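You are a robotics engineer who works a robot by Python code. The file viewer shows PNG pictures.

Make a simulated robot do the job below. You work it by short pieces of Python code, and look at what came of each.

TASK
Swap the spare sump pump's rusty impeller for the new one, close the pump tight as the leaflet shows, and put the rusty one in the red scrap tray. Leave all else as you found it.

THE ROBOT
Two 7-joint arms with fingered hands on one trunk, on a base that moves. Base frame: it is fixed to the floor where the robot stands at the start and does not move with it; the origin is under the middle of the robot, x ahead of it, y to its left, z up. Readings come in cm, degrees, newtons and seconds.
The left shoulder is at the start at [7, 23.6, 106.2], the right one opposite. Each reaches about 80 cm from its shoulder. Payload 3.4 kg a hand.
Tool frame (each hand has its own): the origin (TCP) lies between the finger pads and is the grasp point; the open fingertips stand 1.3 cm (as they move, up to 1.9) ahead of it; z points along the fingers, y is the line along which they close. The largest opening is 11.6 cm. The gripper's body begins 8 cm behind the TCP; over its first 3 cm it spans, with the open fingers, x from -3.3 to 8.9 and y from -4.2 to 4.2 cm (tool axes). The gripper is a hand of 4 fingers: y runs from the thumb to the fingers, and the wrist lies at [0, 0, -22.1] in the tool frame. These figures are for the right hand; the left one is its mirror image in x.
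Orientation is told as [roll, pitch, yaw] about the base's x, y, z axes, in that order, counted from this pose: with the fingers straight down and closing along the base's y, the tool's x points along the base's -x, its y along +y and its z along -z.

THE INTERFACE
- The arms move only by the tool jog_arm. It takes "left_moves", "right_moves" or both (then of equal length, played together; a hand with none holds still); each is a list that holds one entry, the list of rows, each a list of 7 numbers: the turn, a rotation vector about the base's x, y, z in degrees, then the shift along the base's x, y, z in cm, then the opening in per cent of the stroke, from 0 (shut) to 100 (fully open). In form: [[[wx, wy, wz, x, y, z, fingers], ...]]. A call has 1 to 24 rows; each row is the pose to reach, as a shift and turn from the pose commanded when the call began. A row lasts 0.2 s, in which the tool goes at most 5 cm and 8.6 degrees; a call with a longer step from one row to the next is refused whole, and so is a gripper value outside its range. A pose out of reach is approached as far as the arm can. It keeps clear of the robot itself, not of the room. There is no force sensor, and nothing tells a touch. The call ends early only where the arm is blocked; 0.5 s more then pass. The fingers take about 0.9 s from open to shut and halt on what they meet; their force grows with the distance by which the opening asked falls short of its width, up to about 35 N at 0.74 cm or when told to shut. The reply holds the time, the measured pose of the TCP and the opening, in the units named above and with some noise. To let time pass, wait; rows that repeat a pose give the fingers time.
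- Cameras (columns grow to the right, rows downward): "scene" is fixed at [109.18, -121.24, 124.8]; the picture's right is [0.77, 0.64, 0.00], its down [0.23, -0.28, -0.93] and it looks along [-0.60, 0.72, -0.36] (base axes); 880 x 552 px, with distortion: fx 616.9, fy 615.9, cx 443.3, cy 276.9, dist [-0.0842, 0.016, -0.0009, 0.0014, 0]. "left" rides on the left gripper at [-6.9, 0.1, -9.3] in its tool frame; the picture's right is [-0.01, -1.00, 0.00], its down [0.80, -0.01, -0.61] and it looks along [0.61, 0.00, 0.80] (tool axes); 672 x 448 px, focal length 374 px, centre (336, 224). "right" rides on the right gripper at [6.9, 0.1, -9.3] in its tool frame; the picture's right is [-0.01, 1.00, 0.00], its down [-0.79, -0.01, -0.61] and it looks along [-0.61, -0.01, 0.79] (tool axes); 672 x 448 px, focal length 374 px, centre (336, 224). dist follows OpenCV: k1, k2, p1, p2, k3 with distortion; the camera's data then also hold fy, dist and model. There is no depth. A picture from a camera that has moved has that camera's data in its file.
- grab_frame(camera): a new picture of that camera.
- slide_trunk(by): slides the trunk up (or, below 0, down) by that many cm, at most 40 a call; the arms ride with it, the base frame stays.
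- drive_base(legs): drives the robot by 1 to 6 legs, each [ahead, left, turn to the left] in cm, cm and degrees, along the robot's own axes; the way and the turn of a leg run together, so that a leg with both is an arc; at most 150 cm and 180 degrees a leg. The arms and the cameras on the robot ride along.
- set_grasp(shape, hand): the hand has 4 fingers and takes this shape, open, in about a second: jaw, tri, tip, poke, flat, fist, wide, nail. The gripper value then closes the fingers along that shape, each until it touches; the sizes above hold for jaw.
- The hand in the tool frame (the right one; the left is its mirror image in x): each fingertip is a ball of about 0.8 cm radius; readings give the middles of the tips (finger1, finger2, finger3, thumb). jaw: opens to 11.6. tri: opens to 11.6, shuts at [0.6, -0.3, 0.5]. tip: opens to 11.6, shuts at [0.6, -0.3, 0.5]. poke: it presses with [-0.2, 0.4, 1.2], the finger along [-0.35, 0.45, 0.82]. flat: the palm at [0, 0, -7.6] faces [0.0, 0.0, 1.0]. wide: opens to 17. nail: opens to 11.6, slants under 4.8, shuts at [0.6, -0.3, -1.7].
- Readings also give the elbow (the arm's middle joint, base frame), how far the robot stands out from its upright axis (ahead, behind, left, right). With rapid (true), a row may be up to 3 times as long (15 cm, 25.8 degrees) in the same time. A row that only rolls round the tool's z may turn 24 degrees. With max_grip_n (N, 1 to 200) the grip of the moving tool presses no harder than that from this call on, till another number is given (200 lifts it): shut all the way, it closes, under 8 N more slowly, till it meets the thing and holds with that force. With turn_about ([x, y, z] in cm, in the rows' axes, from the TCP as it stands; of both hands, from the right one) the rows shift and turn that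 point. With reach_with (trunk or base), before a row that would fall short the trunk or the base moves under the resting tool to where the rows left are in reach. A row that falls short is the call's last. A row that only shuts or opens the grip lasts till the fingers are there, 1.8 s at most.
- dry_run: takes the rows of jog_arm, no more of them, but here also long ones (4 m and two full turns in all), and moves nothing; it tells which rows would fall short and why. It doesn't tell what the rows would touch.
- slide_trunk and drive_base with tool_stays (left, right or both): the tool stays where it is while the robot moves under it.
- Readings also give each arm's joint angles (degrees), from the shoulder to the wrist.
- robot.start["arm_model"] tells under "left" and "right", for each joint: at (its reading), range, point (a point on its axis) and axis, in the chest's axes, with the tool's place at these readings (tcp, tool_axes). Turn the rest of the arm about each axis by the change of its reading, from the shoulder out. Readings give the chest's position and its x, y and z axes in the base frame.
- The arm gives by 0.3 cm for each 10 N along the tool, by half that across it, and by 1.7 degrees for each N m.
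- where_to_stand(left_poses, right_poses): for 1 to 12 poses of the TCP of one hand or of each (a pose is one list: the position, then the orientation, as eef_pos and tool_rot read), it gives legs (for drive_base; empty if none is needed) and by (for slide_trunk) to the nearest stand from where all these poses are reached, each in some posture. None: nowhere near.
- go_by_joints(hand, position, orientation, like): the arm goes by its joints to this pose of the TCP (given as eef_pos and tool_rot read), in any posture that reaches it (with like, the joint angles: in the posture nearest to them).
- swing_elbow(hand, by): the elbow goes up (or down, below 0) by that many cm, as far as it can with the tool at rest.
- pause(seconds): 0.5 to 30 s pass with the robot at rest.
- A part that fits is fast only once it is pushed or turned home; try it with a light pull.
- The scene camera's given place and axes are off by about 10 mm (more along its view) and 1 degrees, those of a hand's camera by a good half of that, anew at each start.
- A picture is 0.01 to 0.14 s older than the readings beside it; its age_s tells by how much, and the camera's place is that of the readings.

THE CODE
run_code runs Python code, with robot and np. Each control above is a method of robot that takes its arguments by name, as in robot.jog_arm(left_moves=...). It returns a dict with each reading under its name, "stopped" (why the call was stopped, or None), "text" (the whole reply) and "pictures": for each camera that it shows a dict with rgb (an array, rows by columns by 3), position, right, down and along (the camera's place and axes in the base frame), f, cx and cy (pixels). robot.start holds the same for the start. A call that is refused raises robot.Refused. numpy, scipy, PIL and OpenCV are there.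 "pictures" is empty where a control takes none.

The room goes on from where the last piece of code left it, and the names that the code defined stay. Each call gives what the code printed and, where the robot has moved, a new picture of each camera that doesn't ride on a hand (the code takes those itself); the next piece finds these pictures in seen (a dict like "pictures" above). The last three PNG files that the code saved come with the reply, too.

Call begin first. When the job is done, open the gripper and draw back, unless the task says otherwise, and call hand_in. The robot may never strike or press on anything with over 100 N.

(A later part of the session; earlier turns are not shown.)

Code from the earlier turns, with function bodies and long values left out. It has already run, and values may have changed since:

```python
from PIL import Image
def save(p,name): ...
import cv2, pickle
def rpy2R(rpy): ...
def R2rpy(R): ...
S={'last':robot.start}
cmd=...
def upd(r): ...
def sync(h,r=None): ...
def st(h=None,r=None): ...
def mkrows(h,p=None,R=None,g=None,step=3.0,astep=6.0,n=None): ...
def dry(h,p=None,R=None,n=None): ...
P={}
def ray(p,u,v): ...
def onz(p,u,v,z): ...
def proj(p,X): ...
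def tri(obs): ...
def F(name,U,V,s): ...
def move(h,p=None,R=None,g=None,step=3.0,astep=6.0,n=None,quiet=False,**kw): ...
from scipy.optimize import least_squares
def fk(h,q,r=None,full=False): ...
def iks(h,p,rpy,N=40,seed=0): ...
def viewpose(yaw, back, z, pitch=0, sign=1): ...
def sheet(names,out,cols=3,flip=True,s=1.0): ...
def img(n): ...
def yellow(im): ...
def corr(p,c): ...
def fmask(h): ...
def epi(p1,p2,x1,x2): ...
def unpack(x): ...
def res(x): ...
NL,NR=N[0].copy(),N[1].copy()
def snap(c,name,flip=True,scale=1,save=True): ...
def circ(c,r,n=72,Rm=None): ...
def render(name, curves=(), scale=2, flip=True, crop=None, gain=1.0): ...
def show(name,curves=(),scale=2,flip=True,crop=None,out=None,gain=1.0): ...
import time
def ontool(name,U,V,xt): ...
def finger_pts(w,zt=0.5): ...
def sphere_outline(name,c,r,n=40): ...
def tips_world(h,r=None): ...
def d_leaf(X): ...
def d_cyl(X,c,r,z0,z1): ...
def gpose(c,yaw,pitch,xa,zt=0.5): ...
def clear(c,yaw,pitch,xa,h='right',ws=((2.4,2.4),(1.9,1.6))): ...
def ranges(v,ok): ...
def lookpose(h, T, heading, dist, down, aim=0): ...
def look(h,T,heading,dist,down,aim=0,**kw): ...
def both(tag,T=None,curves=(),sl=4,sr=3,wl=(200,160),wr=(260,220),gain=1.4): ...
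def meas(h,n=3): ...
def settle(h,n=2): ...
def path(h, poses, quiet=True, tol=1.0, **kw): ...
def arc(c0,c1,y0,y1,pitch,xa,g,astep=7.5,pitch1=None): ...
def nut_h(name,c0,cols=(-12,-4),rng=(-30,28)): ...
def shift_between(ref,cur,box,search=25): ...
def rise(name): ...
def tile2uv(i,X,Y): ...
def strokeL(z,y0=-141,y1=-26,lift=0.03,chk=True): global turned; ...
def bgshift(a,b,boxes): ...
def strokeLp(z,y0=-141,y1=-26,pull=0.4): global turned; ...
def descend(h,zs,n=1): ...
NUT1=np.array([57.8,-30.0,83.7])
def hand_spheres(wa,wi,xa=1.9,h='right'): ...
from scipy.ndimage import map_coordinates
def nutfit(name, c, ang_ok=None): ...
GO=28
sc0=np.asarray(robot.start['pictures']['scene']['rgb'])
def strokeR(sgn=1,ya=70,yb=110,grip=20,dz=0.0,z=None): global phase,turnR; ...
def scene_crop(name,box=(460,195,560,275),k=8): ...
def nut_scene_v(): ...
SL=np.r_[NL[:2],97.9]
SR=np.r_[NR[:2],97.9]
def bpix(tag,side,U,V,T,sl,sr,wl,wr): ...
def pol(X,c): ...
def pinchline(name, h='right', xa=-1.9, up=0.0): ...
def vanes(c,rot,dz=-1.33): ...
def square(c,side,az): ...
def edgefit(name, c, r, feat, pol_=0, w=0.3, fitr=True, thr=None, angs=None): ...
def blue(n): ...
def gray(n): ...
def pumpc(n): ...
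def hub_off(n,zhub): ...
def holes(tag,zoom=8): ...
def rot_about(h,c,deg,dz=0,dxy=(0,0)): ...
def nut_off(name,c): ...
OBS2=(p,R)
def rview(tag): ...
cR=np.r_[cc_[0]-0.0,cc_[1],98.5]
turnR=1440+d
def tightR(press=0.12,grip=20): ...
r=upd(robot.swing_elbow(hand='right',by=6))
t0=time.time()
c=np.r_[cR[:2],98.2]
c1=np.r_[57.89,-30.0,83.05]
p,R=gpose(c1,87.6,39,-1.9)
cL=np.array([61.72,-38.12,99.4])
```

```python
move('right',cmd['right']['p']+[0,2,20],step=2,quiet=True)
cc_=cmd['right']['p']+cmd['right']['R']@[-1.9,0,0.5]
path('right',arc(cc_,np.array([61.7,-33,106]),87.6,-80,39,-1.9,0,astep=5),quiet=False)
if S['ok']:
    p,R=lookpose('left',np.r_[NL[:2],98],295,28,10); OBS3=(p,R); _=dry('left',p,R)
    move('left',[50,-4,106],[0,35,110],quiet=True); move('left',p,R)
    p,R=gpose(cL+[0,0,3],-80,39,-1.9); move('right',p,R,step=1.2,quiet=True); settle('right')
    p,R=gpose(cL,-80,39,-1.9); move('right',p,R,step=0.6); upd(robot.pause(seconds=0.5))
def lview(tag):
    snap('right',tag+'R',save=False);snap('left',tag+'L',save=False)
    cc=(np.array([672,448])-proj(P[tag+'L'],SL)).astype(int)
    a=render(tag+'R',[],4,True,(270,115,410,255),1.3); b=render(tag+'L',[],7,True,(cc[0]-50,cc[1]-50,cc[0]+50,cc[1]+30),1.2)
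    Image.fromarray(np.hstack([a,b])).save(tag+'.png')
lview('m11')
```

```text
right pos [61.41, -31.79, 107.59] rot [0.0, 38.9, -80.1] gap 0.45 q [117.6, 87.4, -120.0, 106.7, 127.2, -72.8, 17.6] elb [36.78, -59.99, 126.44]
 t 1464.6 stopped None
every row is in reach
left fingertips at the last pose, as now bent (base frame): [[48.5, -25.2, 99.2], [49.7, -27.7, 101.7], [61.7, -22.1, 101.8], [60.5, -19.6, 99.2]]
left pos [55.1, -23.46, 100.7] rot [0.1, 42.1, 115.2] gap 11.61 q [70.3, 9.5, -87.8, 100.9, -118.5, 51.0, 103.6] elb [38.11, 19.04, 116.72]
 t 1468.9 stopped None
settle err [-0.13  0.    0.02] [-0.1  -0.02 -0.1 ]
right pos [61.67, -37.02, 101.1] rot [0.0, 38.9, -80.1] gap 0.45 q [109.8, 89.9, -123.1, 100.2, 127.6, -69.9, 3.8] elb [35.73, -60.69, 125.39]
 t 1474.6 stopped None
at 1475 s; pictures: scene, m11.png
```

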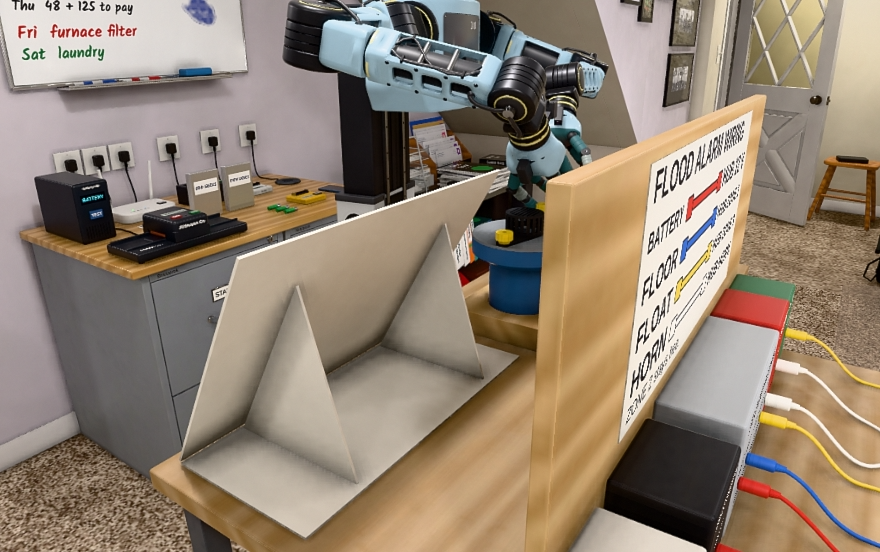

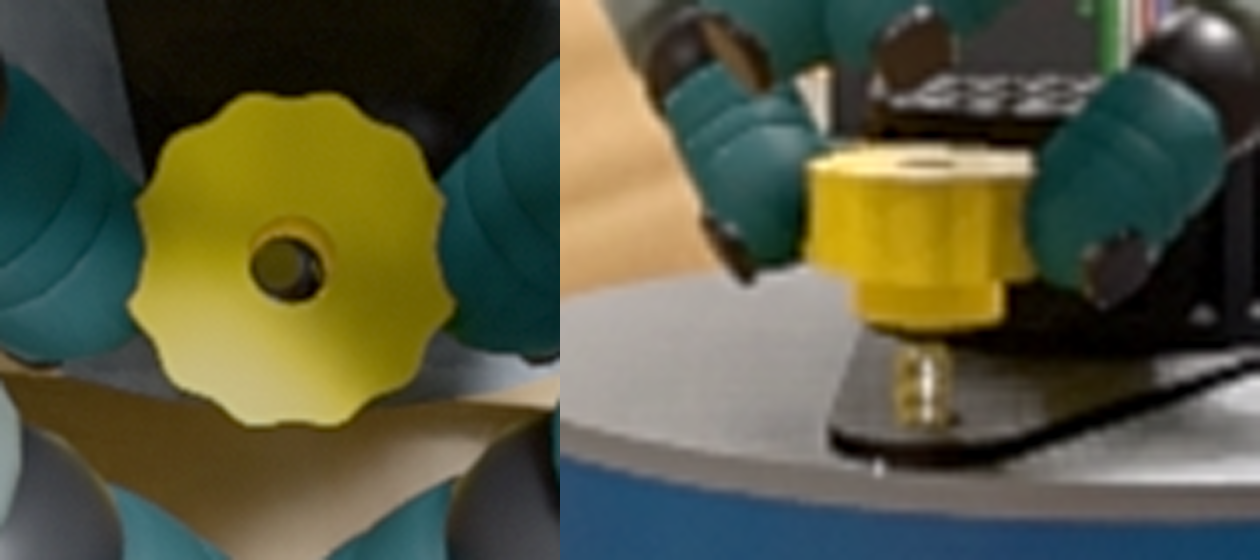

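```python
move('right',cmd['right']['p']+[0.09,-0.06,-0.2],n=2,quiet=True); upd(robot.pause(seconds=0.5)); lview('m12')
z0=cmd['right']['p'][2]
descend('right',[z0-0.25,z0-0.5,z0-0.7,z0-0.85],1); lview('m13')
```

```text
cmd z 100.53 err [ 0.13 -0.01 -0.03] rot [-0.1  -0.02 -0.1 ]
cmd z 100.28 err [ 0.03 -0.01  0.07] rot [-0.1  -0.02 -0.1 ]
cmd z 100.08 err [-0.01 -0.02  0.04] rot [-0.1  -0.02 -0.1 ]
cmd z 99.93 err [-0.02 -0.02  0.15] rot [ 0.03 -0.15 -0.13]
at 1482 s; pictures: scene, m12.png, m13.png
```

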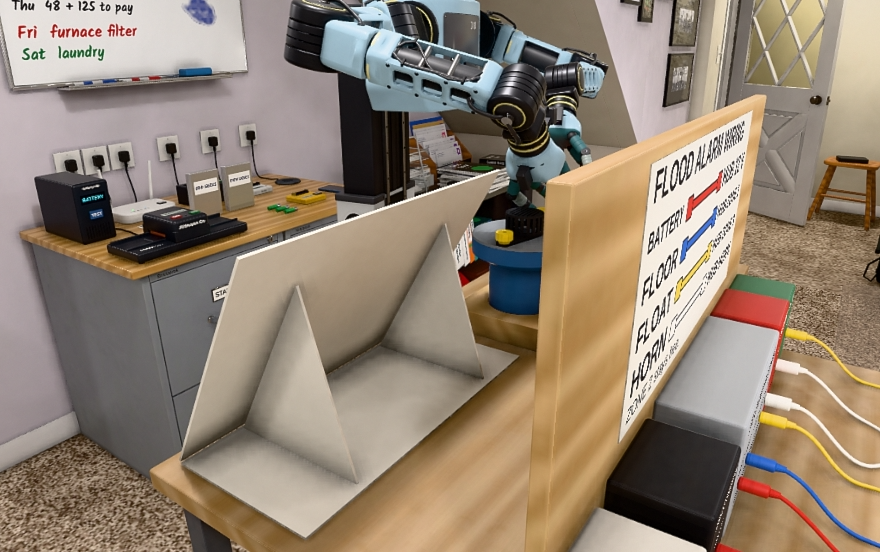

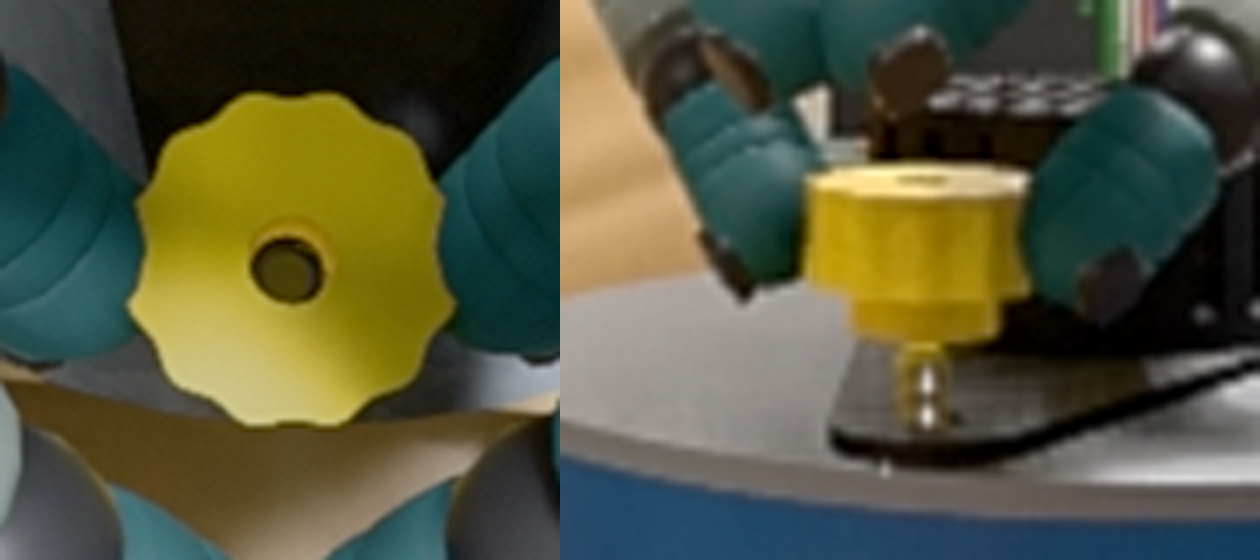

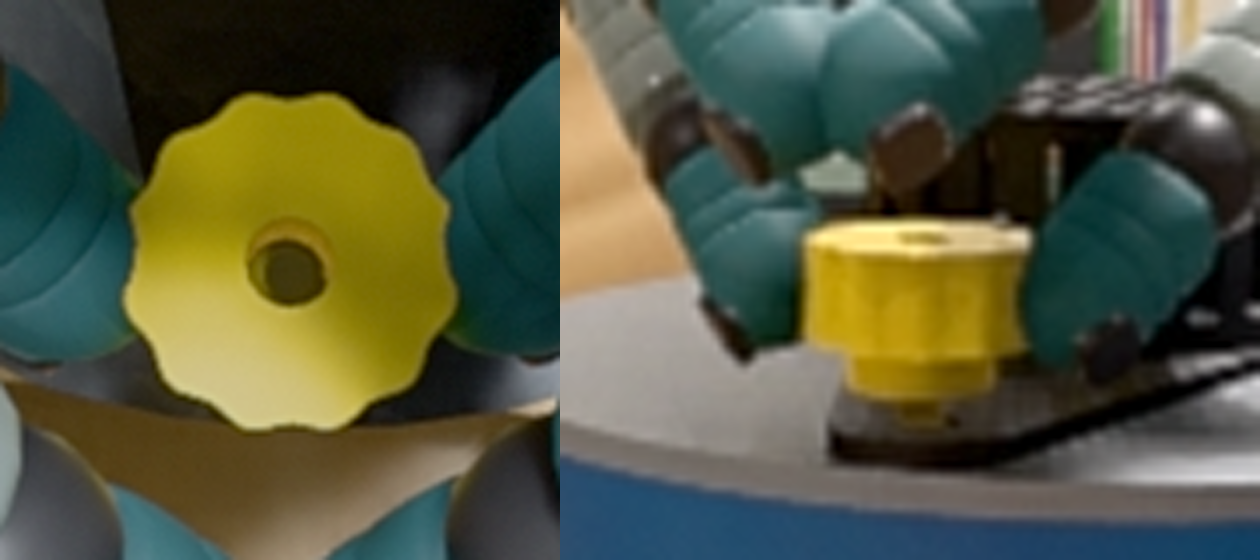

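```python
cc_=cmd['right']['p']+cmd['right']['R']@[-1.9,0,0.5]; print(cc_)
path('right',arc(cc_,cc_,-80,-108,39,-1.9,0,astep=4))
move('right',g=29,quiet=True)
cLx=np.r_[cc_[0]-0.02,cc_[1],98.5]
path('right',arc(cLx,cLx,-108,-84,39,-1.9,29,astep=6,pitch1=20))
path('right',arc(cLx,cLx,-84,-84,20,-1.9,29,astep=6,pitch1=0)); upd(robot.pause(seconds=0.5))
lview('m14'); turnL=1440-28
def tightL(y0=-28,y1=-140,grip=20,press=0.08,back=True):
    global turnL
    c=np.r_[cLx[:2],98.12+max(turnL,0)/3600]
    path('right',arc(c,c,R2rpy(cmd['right']['R'])[2],y0,0,-1.9,29,astep=8.4))
    if not S['ok']: return
    move('right',g=0,max_grip_n=grip,quiet=True); ta=S['last']['right_fingertips']
    r=path('right',arc(c,c-[0,0,press],y0,y1,0,-1.9,0,astep=8.4)); turnL+=y1-y0
    tb=r['right_fingertips']
    if back: move('right',g=29,quiet=True)
    return ta[1][1],ta[2][1],tb[1][1],tb[2][1],r['right_eef_pos'][2],r['right_tool_rot'][2]
print(tightL(back=False))
z0=upd(robot.pause(seconds=0.5))['right_eef_pos'][2]; snap('left','paL',save=False)
move('right',cmd['right']['p']+[0,0,0.45],n=2,quiet=True); z1=upd(robot.pause(seconds=0.5))['right_eef_pos'][2]; snap('left','pbL',save=False)
move('right',cmd['right']['p']-[0,0,0.45],n=2,quiet=True); move('right',g=29,quiet=True); print(z1-z0)
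cc=(np.array([672,448])-proj(P['paL'],SL)).astype(int); BOXL=(cc[0]-50,cc[1]-50,cc[0]+50,cc[1]+30)
Image.fromarray(np.hstack([render(n,[],7,True,BOXL,1.2) for n in ['paL','pbL']])).save('o1.png')
```

```text
[ 61.81 -38.18  98.35]
(1.73, -1.68, 1.73, -1.68, 98.88, -139.9)
0.10999999999999943
at 1506 s; pictures: scene, m14.png, o1.png
```

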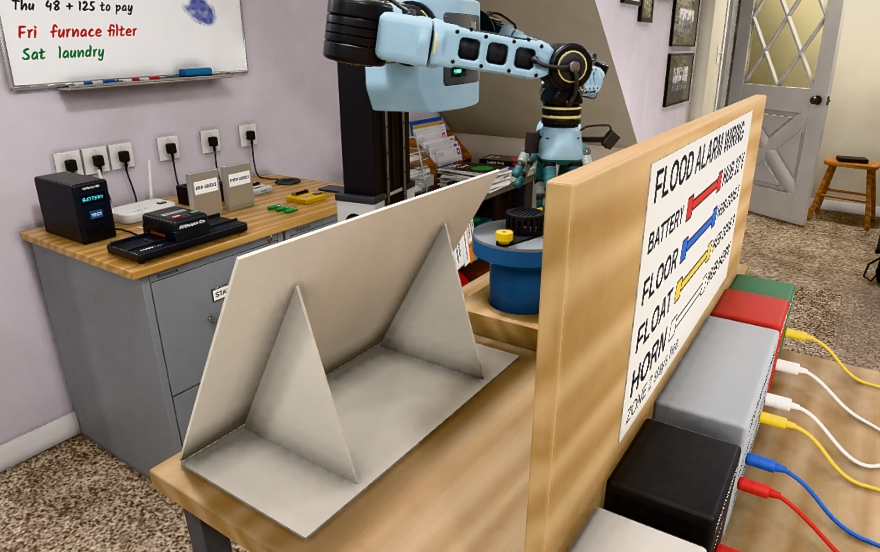

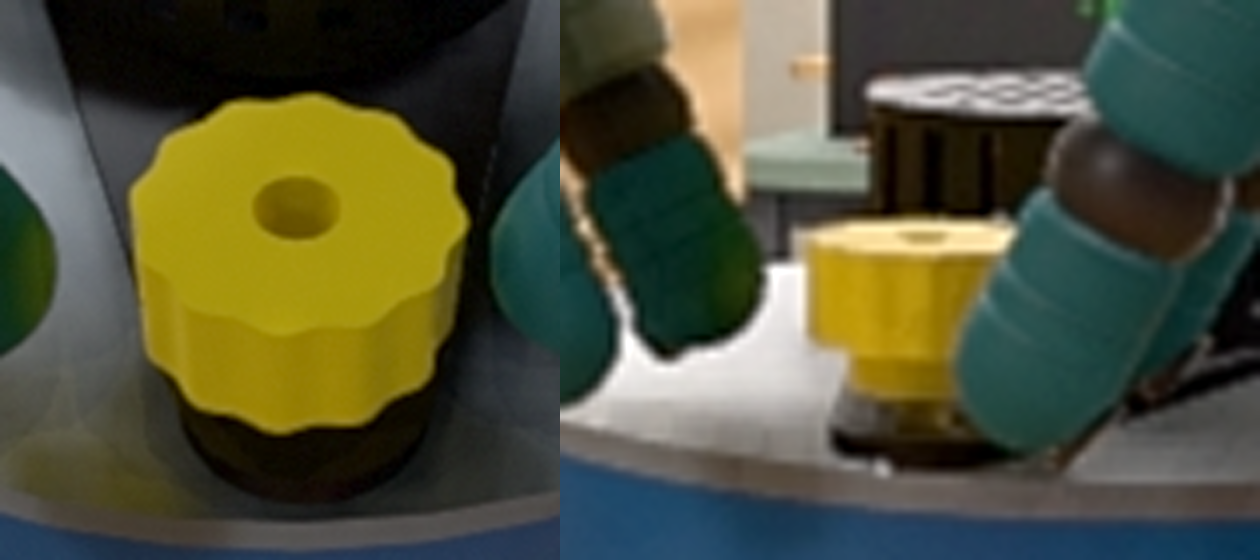

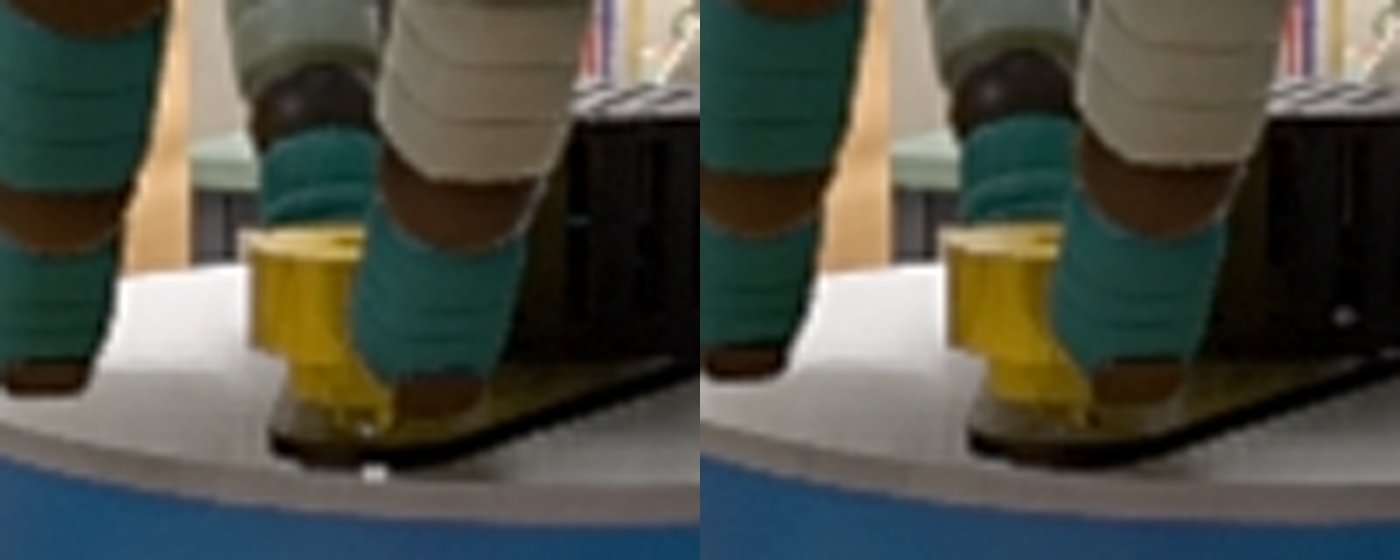

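```python
ims=[]
for i in range(10):
    o=tightL(); print(turnL,o)
    if not S['ok']: break
    if i%3==0: snap('left','q',save=False); ims.append(render('q',[],4,True,BOXL,1.2))
Image.fromarray(np.hstack(ims)).save('o1.png'); st('right')
```

```text
1188 (1.75, -1.58, 1.75, -1.58, 98.88, -140.1)
1076 (1.66, -1.67, 1.61, -1.7, 98.81, -140.1)
964 (1.83, -1.66, 1.73, -1.66, 98.85, -140.0)
852 (1.79, -1.6, 1.79, -1.67, 98.76, -140.2)
740 (1.77, -1.62, 1.64, -1.62, 98.97, -140.2)
628 (1.72, -1.76, 1.72, -1.76, 98.79, -140.0)
516 (1.78, -1.55, 1.78, -1.69, 98.73, -140.2)
404 (1.76, -1.73, 1.71, -1.73, 98.69, -140.0)
292 (1.72, -1.56, 1.7, -1.68, 98.68, -140.2)
180 (1.76, -1.62, 1.76, -1.56, 98.59, -140.1)
right pos [63.09, -37.03, 98.65] rot [-0.1, 0.0, -140.0] gap 3.44 q [53.9, 75.2, -59.4, 111.0, 80.1, -88.8, 98.6] elb [40.91, -57.75, 122.14]
 t 1617.6 stopped None
at 1618 s; pictures: scene, o1.png
```

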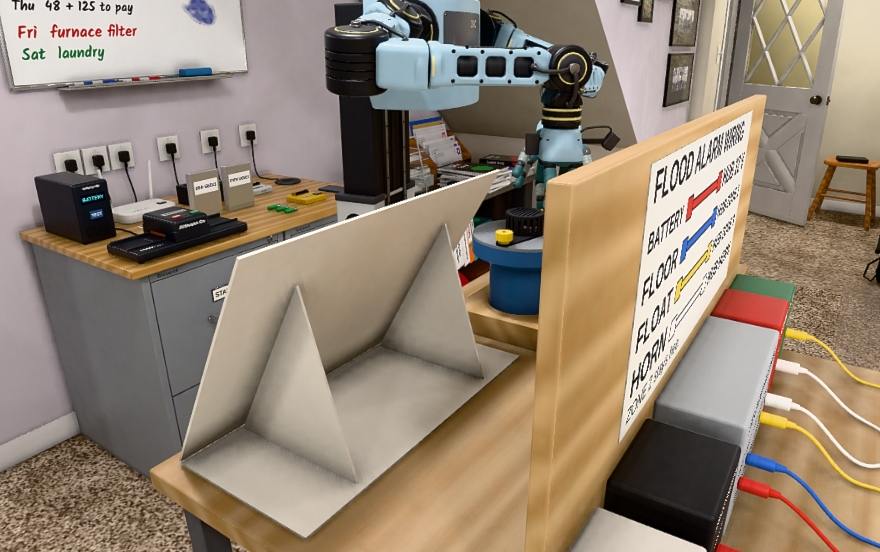

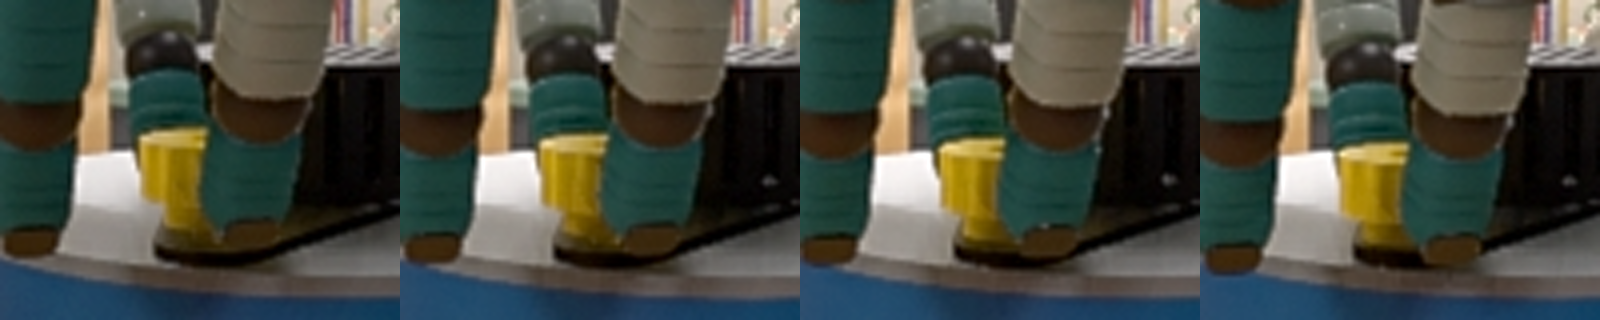

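```python
def phase_far(name,c,heading,half=58):
    im=img(name).astype(float); y=(np.minimum(im[...,0],im[...,1])-im[...,2])/(im.max(2)+25)
    hsv=cv2.cvtColor(img(name),cv2.COLOR_RGB2HSV).astype(float); y=y*np.clip((hsv[...,0]-19)/4,0,1)*np.clip((40-hsv[...,0])/4,0,1)*np.clip((hsv[...,2]-50)/40,0,1)
    c=np.array(c,float); th=np.radians(heading+np.arange(-half,half+1,1.5)); rr=np.linspace(0.7,1.7,101)
    for it in range(4):
        X=c+np.stack([np.outer(np.cos(th),rr),np.outer(np.sin(th),rr),np.zeros((len(th),len(rr)))],-1)
        uv=proj(P[name],X); v=map_coordinates(y,[uv[...,1]-0.5,uv[...,0]-0.5],order=1)
        ref=np.median(v[:,:10],1); R_=rr[np.argmax(v<0.55*ref[:,None],1)]-1.19
        A_=np.stack([np.cos(th),np.sin(th),np.cos(12*th),np.sin(12*th)],1)
        s_=least_squares(lambda x:A_@x-R_,[0,0,0,0],loss='cauchy',f_scale=0.02).x; c[:2]+=s_[:2]
    return np.degrees(np.arctan2(s_[3],s_[2]))/12%30,np.hypot(s_[2],s_[3])
def finish(cxy,pitch,y0,y1,grip,step=12,go=29,maxlag=14,z=98.15):
    c=np.r_[cxy[:2],z]; top=np.r_[cxy[:2],98.75]
    def ph(y):
        snap('right','q',save=False); return phase_far('q',top,y)[0]
    path('right',arc(c,c,R2rpy(cmd['right']['R'])[2],y0,pitch,-1.9,go,astep=8))
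    p0=ph(y0); move('right',g=0,max_grip_n=grip,quiet=True); p1=ph(y0); tot=(p1-p0+15)%30-15; out=[round(tot,1)]; lag=0; y=y0
    while y>y1+0.1:
        yn=max(y-step,y1); r=path('right',arc(c,c,y,yn,pitch,-1.9,0,astep=4)); p2=ph(yn)
        d=(p2-p1+(y-yn)/2+15)%30-15-(y-yn)/2; tot+=d; lag+=(y-yn)+d; out.append((round(d,1),round(r['right_tool_rot'][2]-yn,1))); p1=p2; y=yn
        if lag>maxlag or not S['ok']: break
    move('right',g=go,quiet=True); p2=ph(y); d=(p2-p1+15)%30-15; tot+=d; out.append(round(d,1))
    print('turned',round(tot,1),'lag',round(lag,1),'phase',round(p2,1),[(float(a[0]),float(a[1])) if isinstance(a,tuple) else float(a) for a in out]); return tot,lag
for i in range(4):
    tot,lag=finish(cLx,0,-28,-136,20); turnL+=tot; print(round(turnL))
    if lag>14: break
path('right',arc(np.r_[cLx[:2],98.15],np.r_[cLx[:2],98.15],R2rpy(cmd['right']['R'])[2],-84,0,-1.9,29,astep=8)); lview('m15')
```

```text
turned -107.6 lag 0.6 phase 13.7 [-0.2, (-9.8, 0.3), (-12.7, -0.1), (-12.5, 0.4), (-11.9, 0.1), (-11.7, 0.3), (-11.8, 0.1), (-12.5, 0.1), (-12.2, 0.0), (-12.2, 0.1), -0.1]
72
turned -103.3 lag 3.8 phase 0.9 [-0.1, (-8.7, 0.3), (-11.5, 0.0), (-12.6, 0.3), (-12.7, 0.3), (-12.2, 0.0), (-11.1, 0.1), (-12.0, 0.3), (-11.7, 0.3), (-11.7, 0.4), 0.9]
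-31
turned -44.2 lag 15.2 phase 16.8 [0.3, (-3.0, 0.1), (-10.0, 0.4), (-11.8, 0.1), (-11.4, 0.4), (-8.6, 0.3), 0.3]
-75
at 1665 s; pictures: scene, m15.png
```

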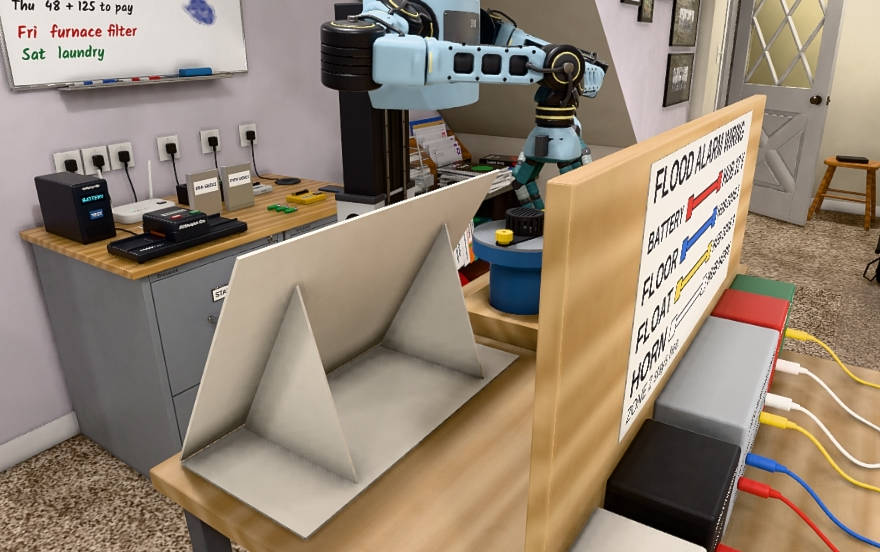

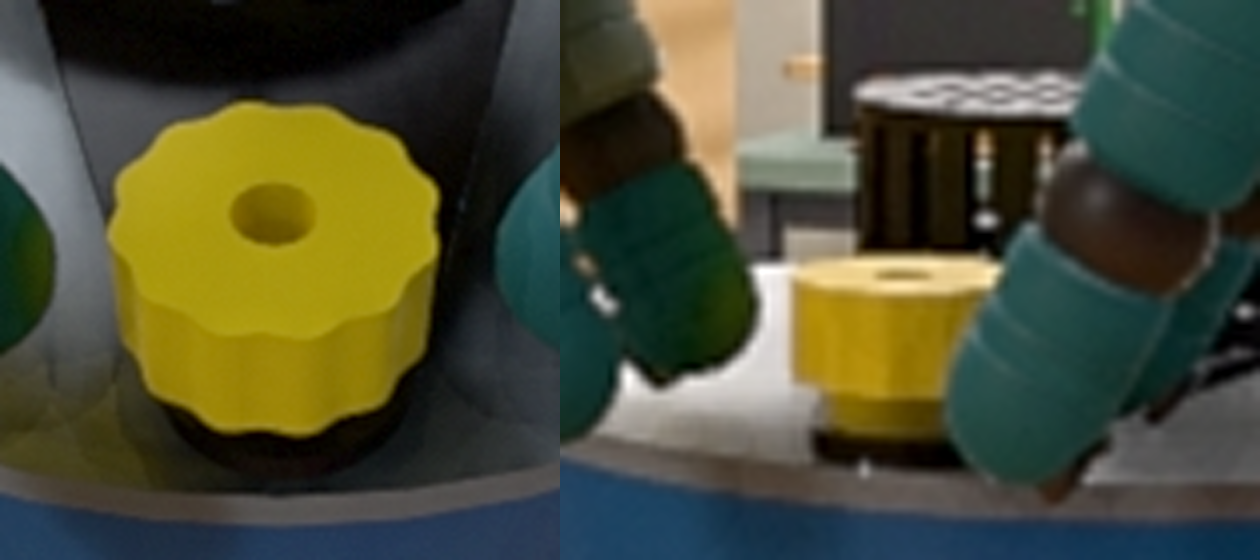

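```python
for grip in (20,35):
    for i in range(3):
        tot,lag=finish(cLx,0,-50,-110,grip,step=10,maxlag=22); turnL+=tot; print(grip,round(turnL))
        if tot>-6: break
path('right',arc(np.r_[cLx[:2],98.15],np.r_[cLx[:2],98.15],R2rpy(cmd['right']['R'])[2],-84,0,-1.9,29,astep=8)); lview('m16')
print('original phases',phase_far('n3R',np.r_[NL[:2],98.72],-130),phase_far('r2R',NR,88))
```

```text
turned -45.2 lag 14.9 phase 3.1 [-0.5, (-1.1, 0.4), (-9.8, 0.6), (-8.7, 0.7), (-8.0, 0.6), (-8.8, 0.4), (-8.6, 0.4), 0.4]
20 -120
turned -2.1 lag 27.0 phase 2.6 [0.0, (-1.3, 0.1), (-0.9, 0.4), (-0.8, 0.4), 0.9]
20 -122
turned -16.4 lag 23.2 phase 17.2 [-0.1, (-1.3, 0.2), (-1.3, 0.7), (-5.9, 0.8), (-8.2, 0.8), 0.4]
35 -139
turned -43.5 lag 16.4 phase 4.8 [-0.1, (-0.8, 0.7), (-7.2, 0.8), (-9.1, 1.2), (-8.3, 0.9), (-9.0, 0.7), (-9.1, 1.1), 0.2]
35 -182
turned -3.6 lag 26.1 phase 2.1 [0.2, (-0.4, 0.7), (-2.2, 0.5), (-1.3, 0.9), 0.1]
35 -186
original phases (np.float64(11.365965309410234), np.float64(0.03155306344662542)) (np.float64(6.955331051426818), np.float64(0.03528364211018066))
at 1730 s; pictures: scene, m16.png
```

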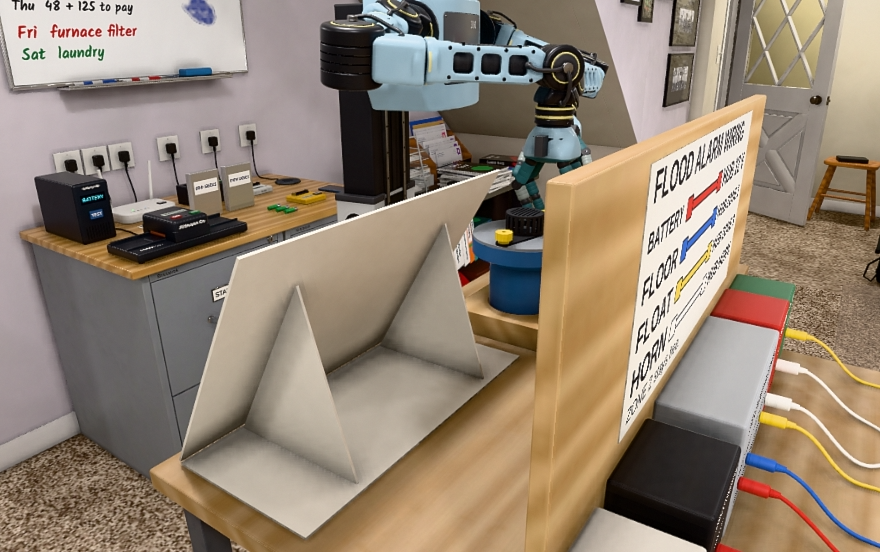

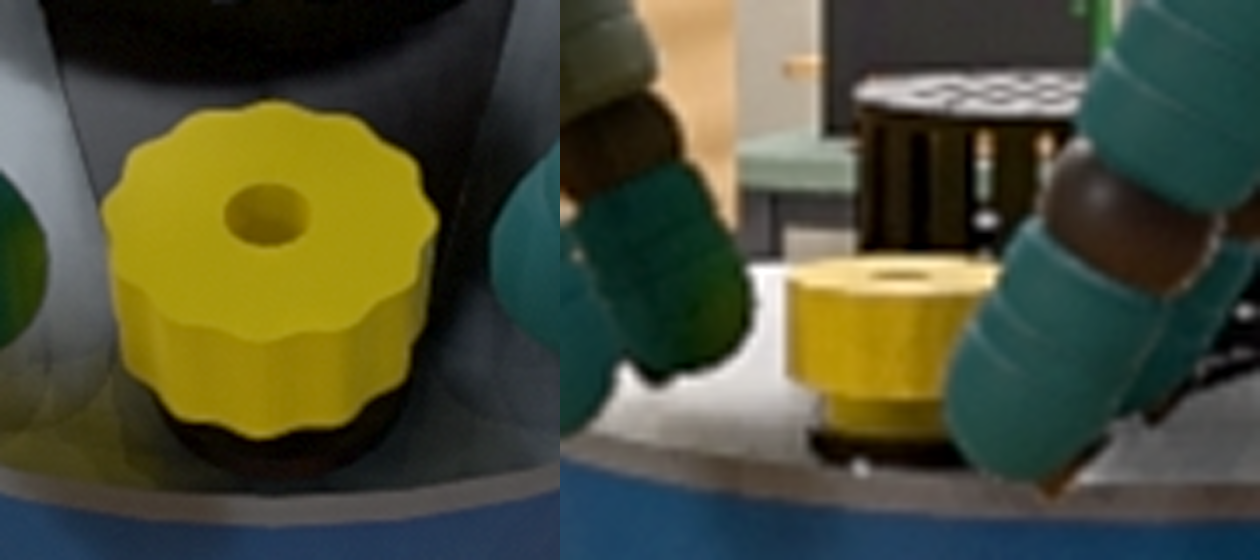

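```python
move('right',cmd['right']['p']+[0,0,3],step=0.8,quiet=True)
move('right',[60,-38,109],quiet=True)
move('left',[48,-2,108],[0,30,115],quiet=True)
r=upd(robot.slide_trunk(by=4,tool_stays='both'))
move('right',[60,-40,110],[0,10,0],quiet=True)
c=np.r_[cR[:2],98.15]
p,R=gpose(c+np.array([0,0.7,1])*10,88,28,-1.9); move('right',p,R,g=GO); settle('right')
path('right',[gpose(c+np.array([0,0.7,1])*s_,88,40-1.2*s_,-1.9)+(GO,) for s_ in np.arange(9,1.9,-1.0)],quiet=False)
upd(robot.pause(seconds=0.5)); snap('right','q',save=False); f=nutfit('q',np.r_[cR[:2],98.8]); print(f,cR)
show('q',[circ(f[0],1.22,36),np.r_[cR[:2],98.8]],3,crop=(190,50,490,350),out='o1',gain=1.3)
```

```text
right pos [63.19, -45.84, 109.47] rot [0.0, 27.8, 88.2] gap 3.32 q [75.4, 74.9, -75.5, 111.3, 68.7, -113.4, -131.1] elb [42.04, -57.4, 128.44]
 t 1742.7 stopped None
settle err [ 0.05  0.18 -0.02] [ 0.2  -0.01  0.2 ]
right pos [62.95, -51.57, 101.73] rot [0.3, 38.0, 87.8] gap 3.32 q [66.5, 75.2, -82.8, 106.5, 55.2, -106.0, -131.2] elb [41.18, -57.66, 126.68]
 t 1746.3 stopped None
(array([ 63.14, -51.57,  98.8 ]), np.float64(1.245381083494954), np.float64(24.620869122472783), np.float64(0.03414539307315286)) [ 63.21 -51.59  98.5 ]
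at 1747 s; pictures: scene, o1.png
```

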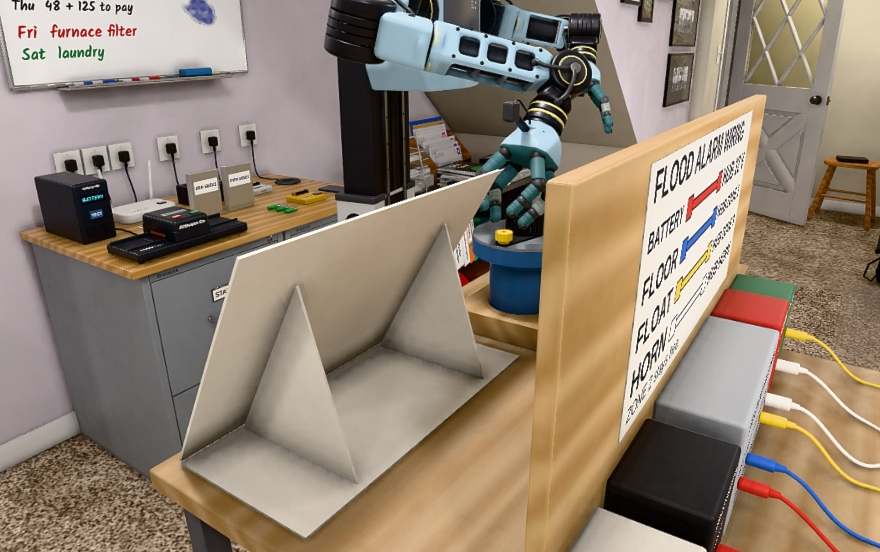

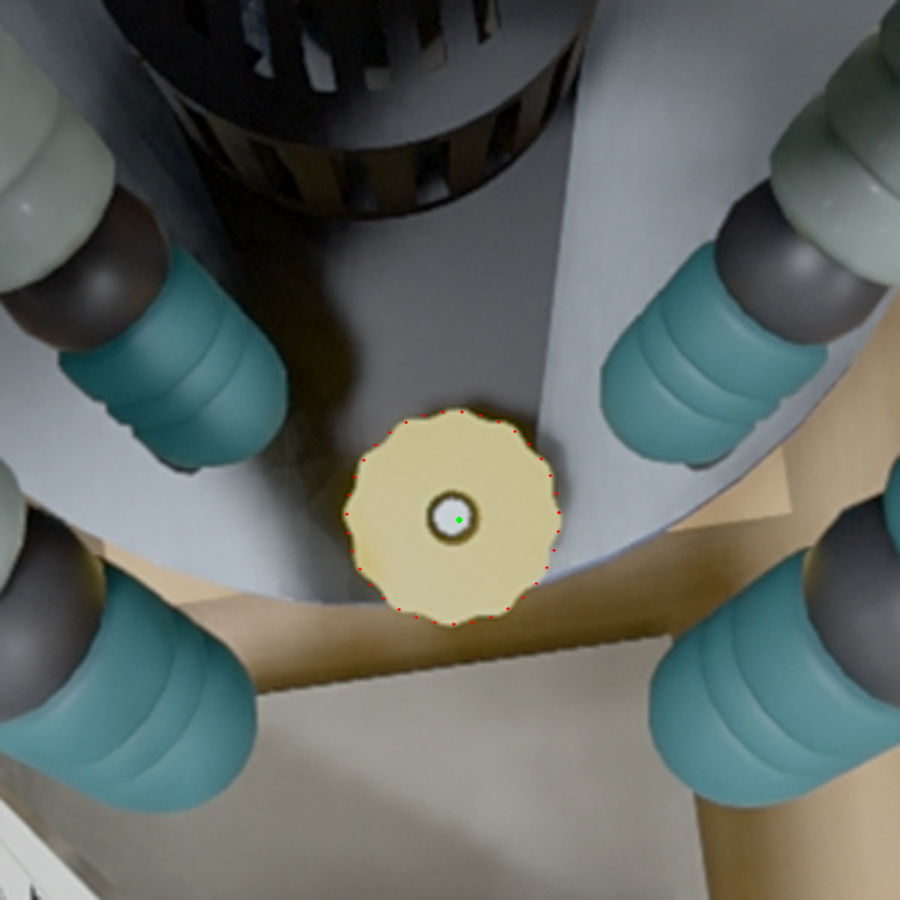

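```python
cR[0]+=0.05
c=np.r_[cR[:2],98.15]
path('right',[gpose(c+np.array([0,0.7,1])*s_,88,40-1.2*s_,-1.9)+(GO,) for s_ in (1.5,1.0,0.5,0)]); upd(robot.pause(seconds=0.5))
snap('right','q',save=False); o,f=nut_off('q',np.r_[cR[:2],98.8]); print(o+[0.1,0,0])
cR[:2]+=np.clip((o+[0.1,0,0])[:2]*0.7,-0.15,0.15)
for i in range(10):
    tot,lag=finish(cR,40,110,70,20,step=10,go=GO,maxlag=30); turnR+=tot; print(round(turnR))
    if tot>-6 or not S['ok']: break
st('right')
```

```text
[-0.05  0.09  0.7 ]
turned -34.0 lag 3.6 phase 20.6 [2.8, (-7.7, 0.3), (-9.5, 0.1), (-9.3, 0.5), (-9.9, -0.1), -0.3]
124
turned -31.9 lag 8.1 phase 18.7 [0.1, (-3.6, -0.1), (-9.0, 0.3), (-9.5, 0.3), (-9.8, 0.2), -0.1]
92
turned -37.4 lag 2.5 phase 11.1 [0.1, (-7.8, 0.4), (-10.4, 0.1), (-9.8, 0.4), (-9.5, 0.2), 0.0]
55
turned -40.9 lag -0.1 phase 0.3 [-0.8, (-10.1, 0.2), (-10.4, -0.2), (-9.8, 0.0), (-9.7, 0.3), -0.0]
14
turned -32.4 lag 6.6 phase 27.8 [0.3, (-6.0, 0.3), (-8.9, 0.3), (-8.9, 0.6), (-9.5, 0.4), 0.7]
-18
turned -29.1 lag 9.6 phase 28.2 [0.8, (-4.4, 0.6), (-8.4, 0.4), (-9.2, 0.1), (-8.4, 0.2), 0.5]
-47
turned -26.0 lag 13.5 phase 2.0 [0.2, (-1.1, 0.2), (-8.5, 0.4), (-8.6, 0.4), (-8.3, 0.4), 0.3]
-73
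turned -25.9 lag 13.2 phase 6.1 [0.1, (-1.2, 0.5), (-7.7, 0.6), (-8.7, 0.6), (-9.3, 0.3), 0.8]
-99
turned -1.4 lag 37.3 phase 4.1 [0.7, (-1.1, 0.5), (0.1, 0.7), (0.1, 0.0), (-1.7, 0.6), 0.6]
-101
right pos [62.83, -52.71, 99.82] rot [0.1, 40.2, 70.2] gap 3.22 q [66.1, 69.1, -84.1, 93.1, 60.5, -109.2, -120.6] elb [43.29, -55.74, 125.32]
 t 1856.7 stopped None
at 1857 s; pictures: scene
```

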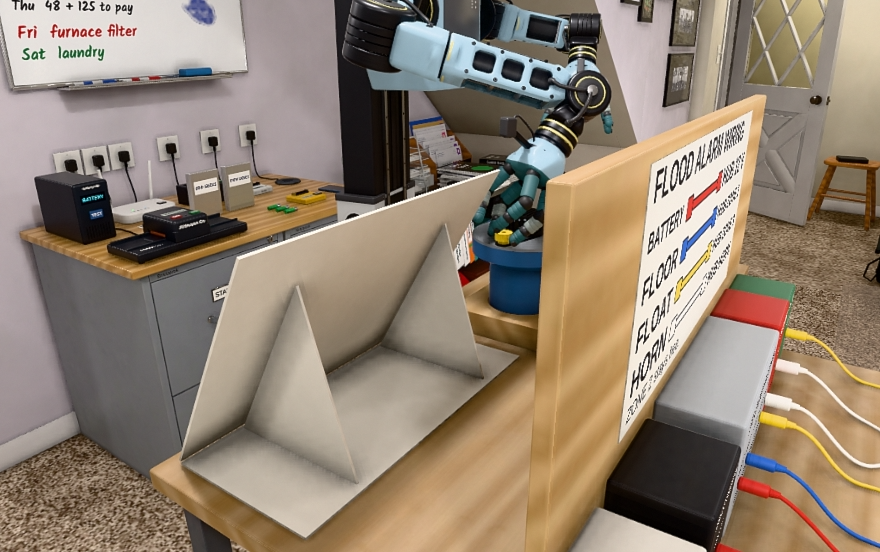

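```python
for i in range(4):
    tot,lag=finish(cR,40,110,70,35,step=10,go=GO,maxlag=30); turnR+=tot; print(round(turnR))
    if tot>-6 or not S['ok'] or turnR<-150: break
c=np.r_[cR[:2],98.2]; path('right',arc(c,c,R2rpy(cmd['right']['R'])[2],88,40,-1.9,GO,astep=8))
path('right',[gpose(c+np.array([0,0.7,1])*s_,88,40-1.2*s_,-1.9)+(GO,) for s_ in np.arange(0.8,10.1,0.8)],quiet=False)
upd(robot.pause(seconds=0.5))
sc=np.asarray(robot.grab_frame(camera='scene')['pictures']['scene']['rgb'])
Image.fromarray(np.hstack([cv2.resize(s_[195:275,460:560].astype(np.uint8),None,fx=8,fy=8,interpolation=cv2.INTER_CUBIC) for s_ in (sc0,sc)])).save('o1.png')
```

```text
turned -27.1 lag 11.8 phase 7.0 [0.4, (-2.1, 0.4), (-7.9, 1.0), (-9.0, 0.6), (-9.1, 0.6), 0.7]
-128
OFF by 1.02 0.3 stopped: None []
right pos [62.96, -51.84, 100.43] rot [0.2, 39.8, 70.3] gap 0.77 q [63.6, 68.7, -80.3, 93.0, 59.8, -109.9, -121.3] elb [43.45, -55.73, 125.57]
 t 1880.5 stopped None
turned -11.3 lag 15.5 phase 25.5 [0.5, (-1.5, 0.6), (-3.7, 0.5), (-1.4, 0.9), (-17.9, 0.3), 12.7]
-139
OFF by 1.03 1.3 stopped: None
right pos [63.5, -53.32, 99.44] rot [-0.9, 40.2, 68.3] gap 3.11 q [67.9, 69.7, -86.1, 92.4, 60.8, -108.0, -120.2] elb [43.28, -55.56, 125.76]
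 t 1895.2 stopped None
turned -40.0 lag 17.5 phase 9.8 [-14.4, (-10.1, 0.6), (9.0, -0.3), (-19.4, -1.1), (-2.0, -0.6), -3.1]
-179
right pos [62.43, -46.28, 108.69] rot [0.2, 28.8, 89.0] gap 3.13 q [75.4, 76.3, -77.0, 113.4, 68.0, -112.9, -130.9] elb [41.53, -57.82, 128.57]
 t 1899.9 stopped None
at 1900 s; pictures: scene, o1.png
```

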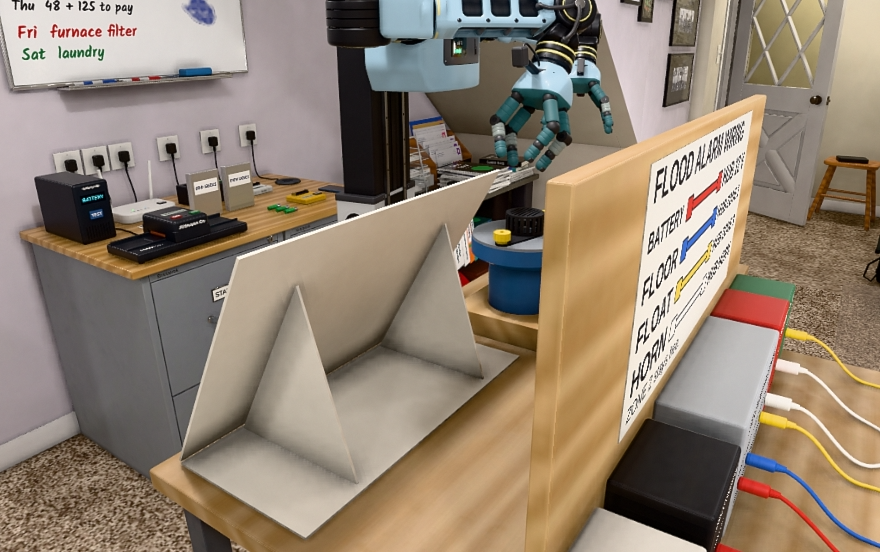

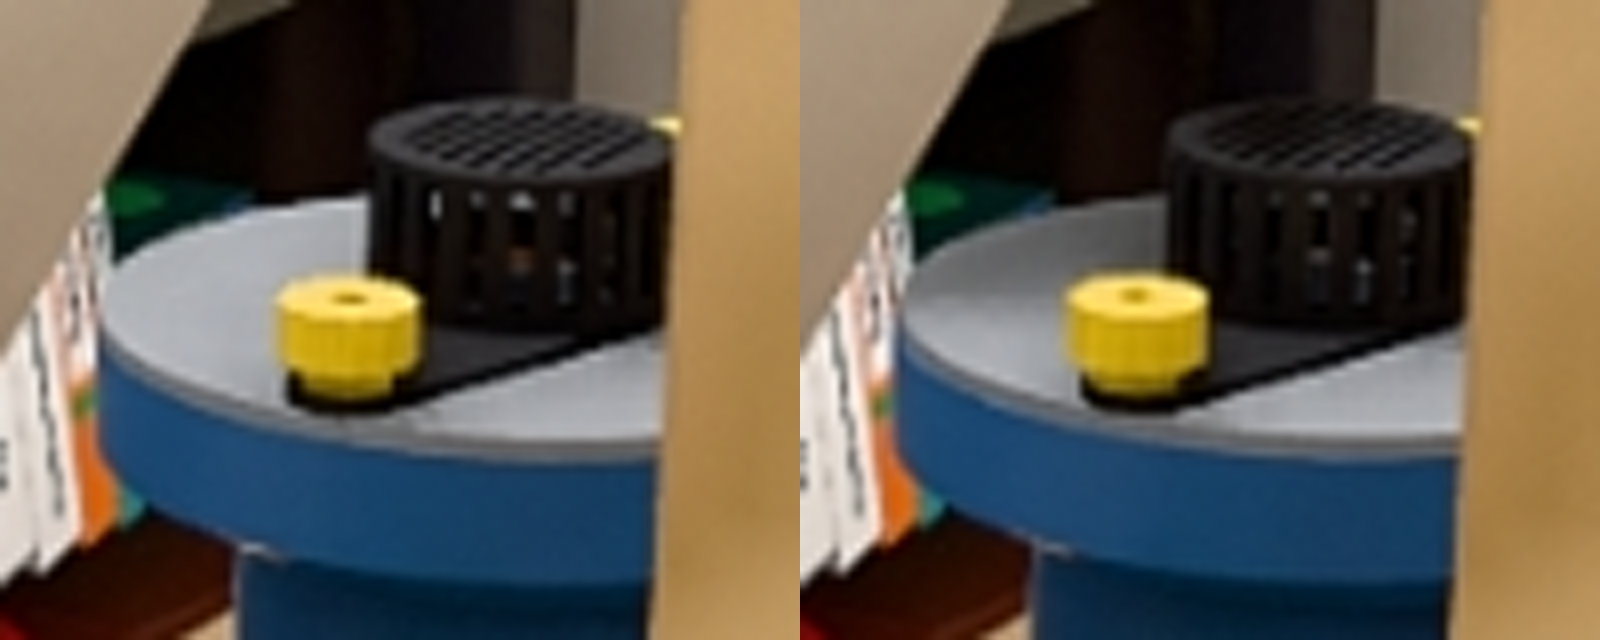

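```python
sync('right'); settle('right')
p,R=gpose(c+np.array([0,0.5,1])*5,88,34,-1.9); move('right',p,R,step=1.5,g=40); upd(robot.pause(seconds=0.5))
snap('right','z1R',save=False); f=nutfit('z1R',np.r_[cR[:2],98.75]); print(f)
move('left',*OBS2,quiet=True); snap('left','z1L',save=False)
cc=(np.array([672,448])-proj(P['z1R'],f[0])).astype(int); cl=(np.array([672,448])-proj(P['z1L'],SR)).astype(int)
Image.fromarray(np.hstack([render('z1R',[],6,True,(cc[0]-60,cc[1]-60,cc[0]+60,cc[1]+60),1.3),render('z1L',[],12,True,(cl[0]-30,cl[1]-30,cl[0]+30,cl[1]+30),1.2)])).save('o1.png')
sc=np.asarray(robot.grab_frame(camera='scene')['pictures']['scene']['rgb'])
d=np.abs(cv2.GaussianBlur(sc.astype(np.float32),(0,0),0.8)-cv2.GaussianBlur(sc0.astype(np.float32),(0,0),0.8)).mean(2)
Image.fromarray(np.clip(d*4,0,255).astype(np.uint8)).save('o2.png')
```

```text
settle err [0. 0. 0.] [ 0.  0. -0.]
right pos [63.11, -50.37, 104.76] rot [0.4, 33.7, 88.4] gap 4.52 q [70.8, 77.5, -80.7, 109.3, 60.6, -107.9, -133.4] elb [40.56, -57.99, 127.66]
 t 1903.0 stopped None
(array([ 62.79, -51.59,  98.75]), np.float64(1.2551701386596885), np.float64(19.85074390868086), np.float64(0.03264387332987818))
at 1907 s; pictures: scene, o1.png, o2.png
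```

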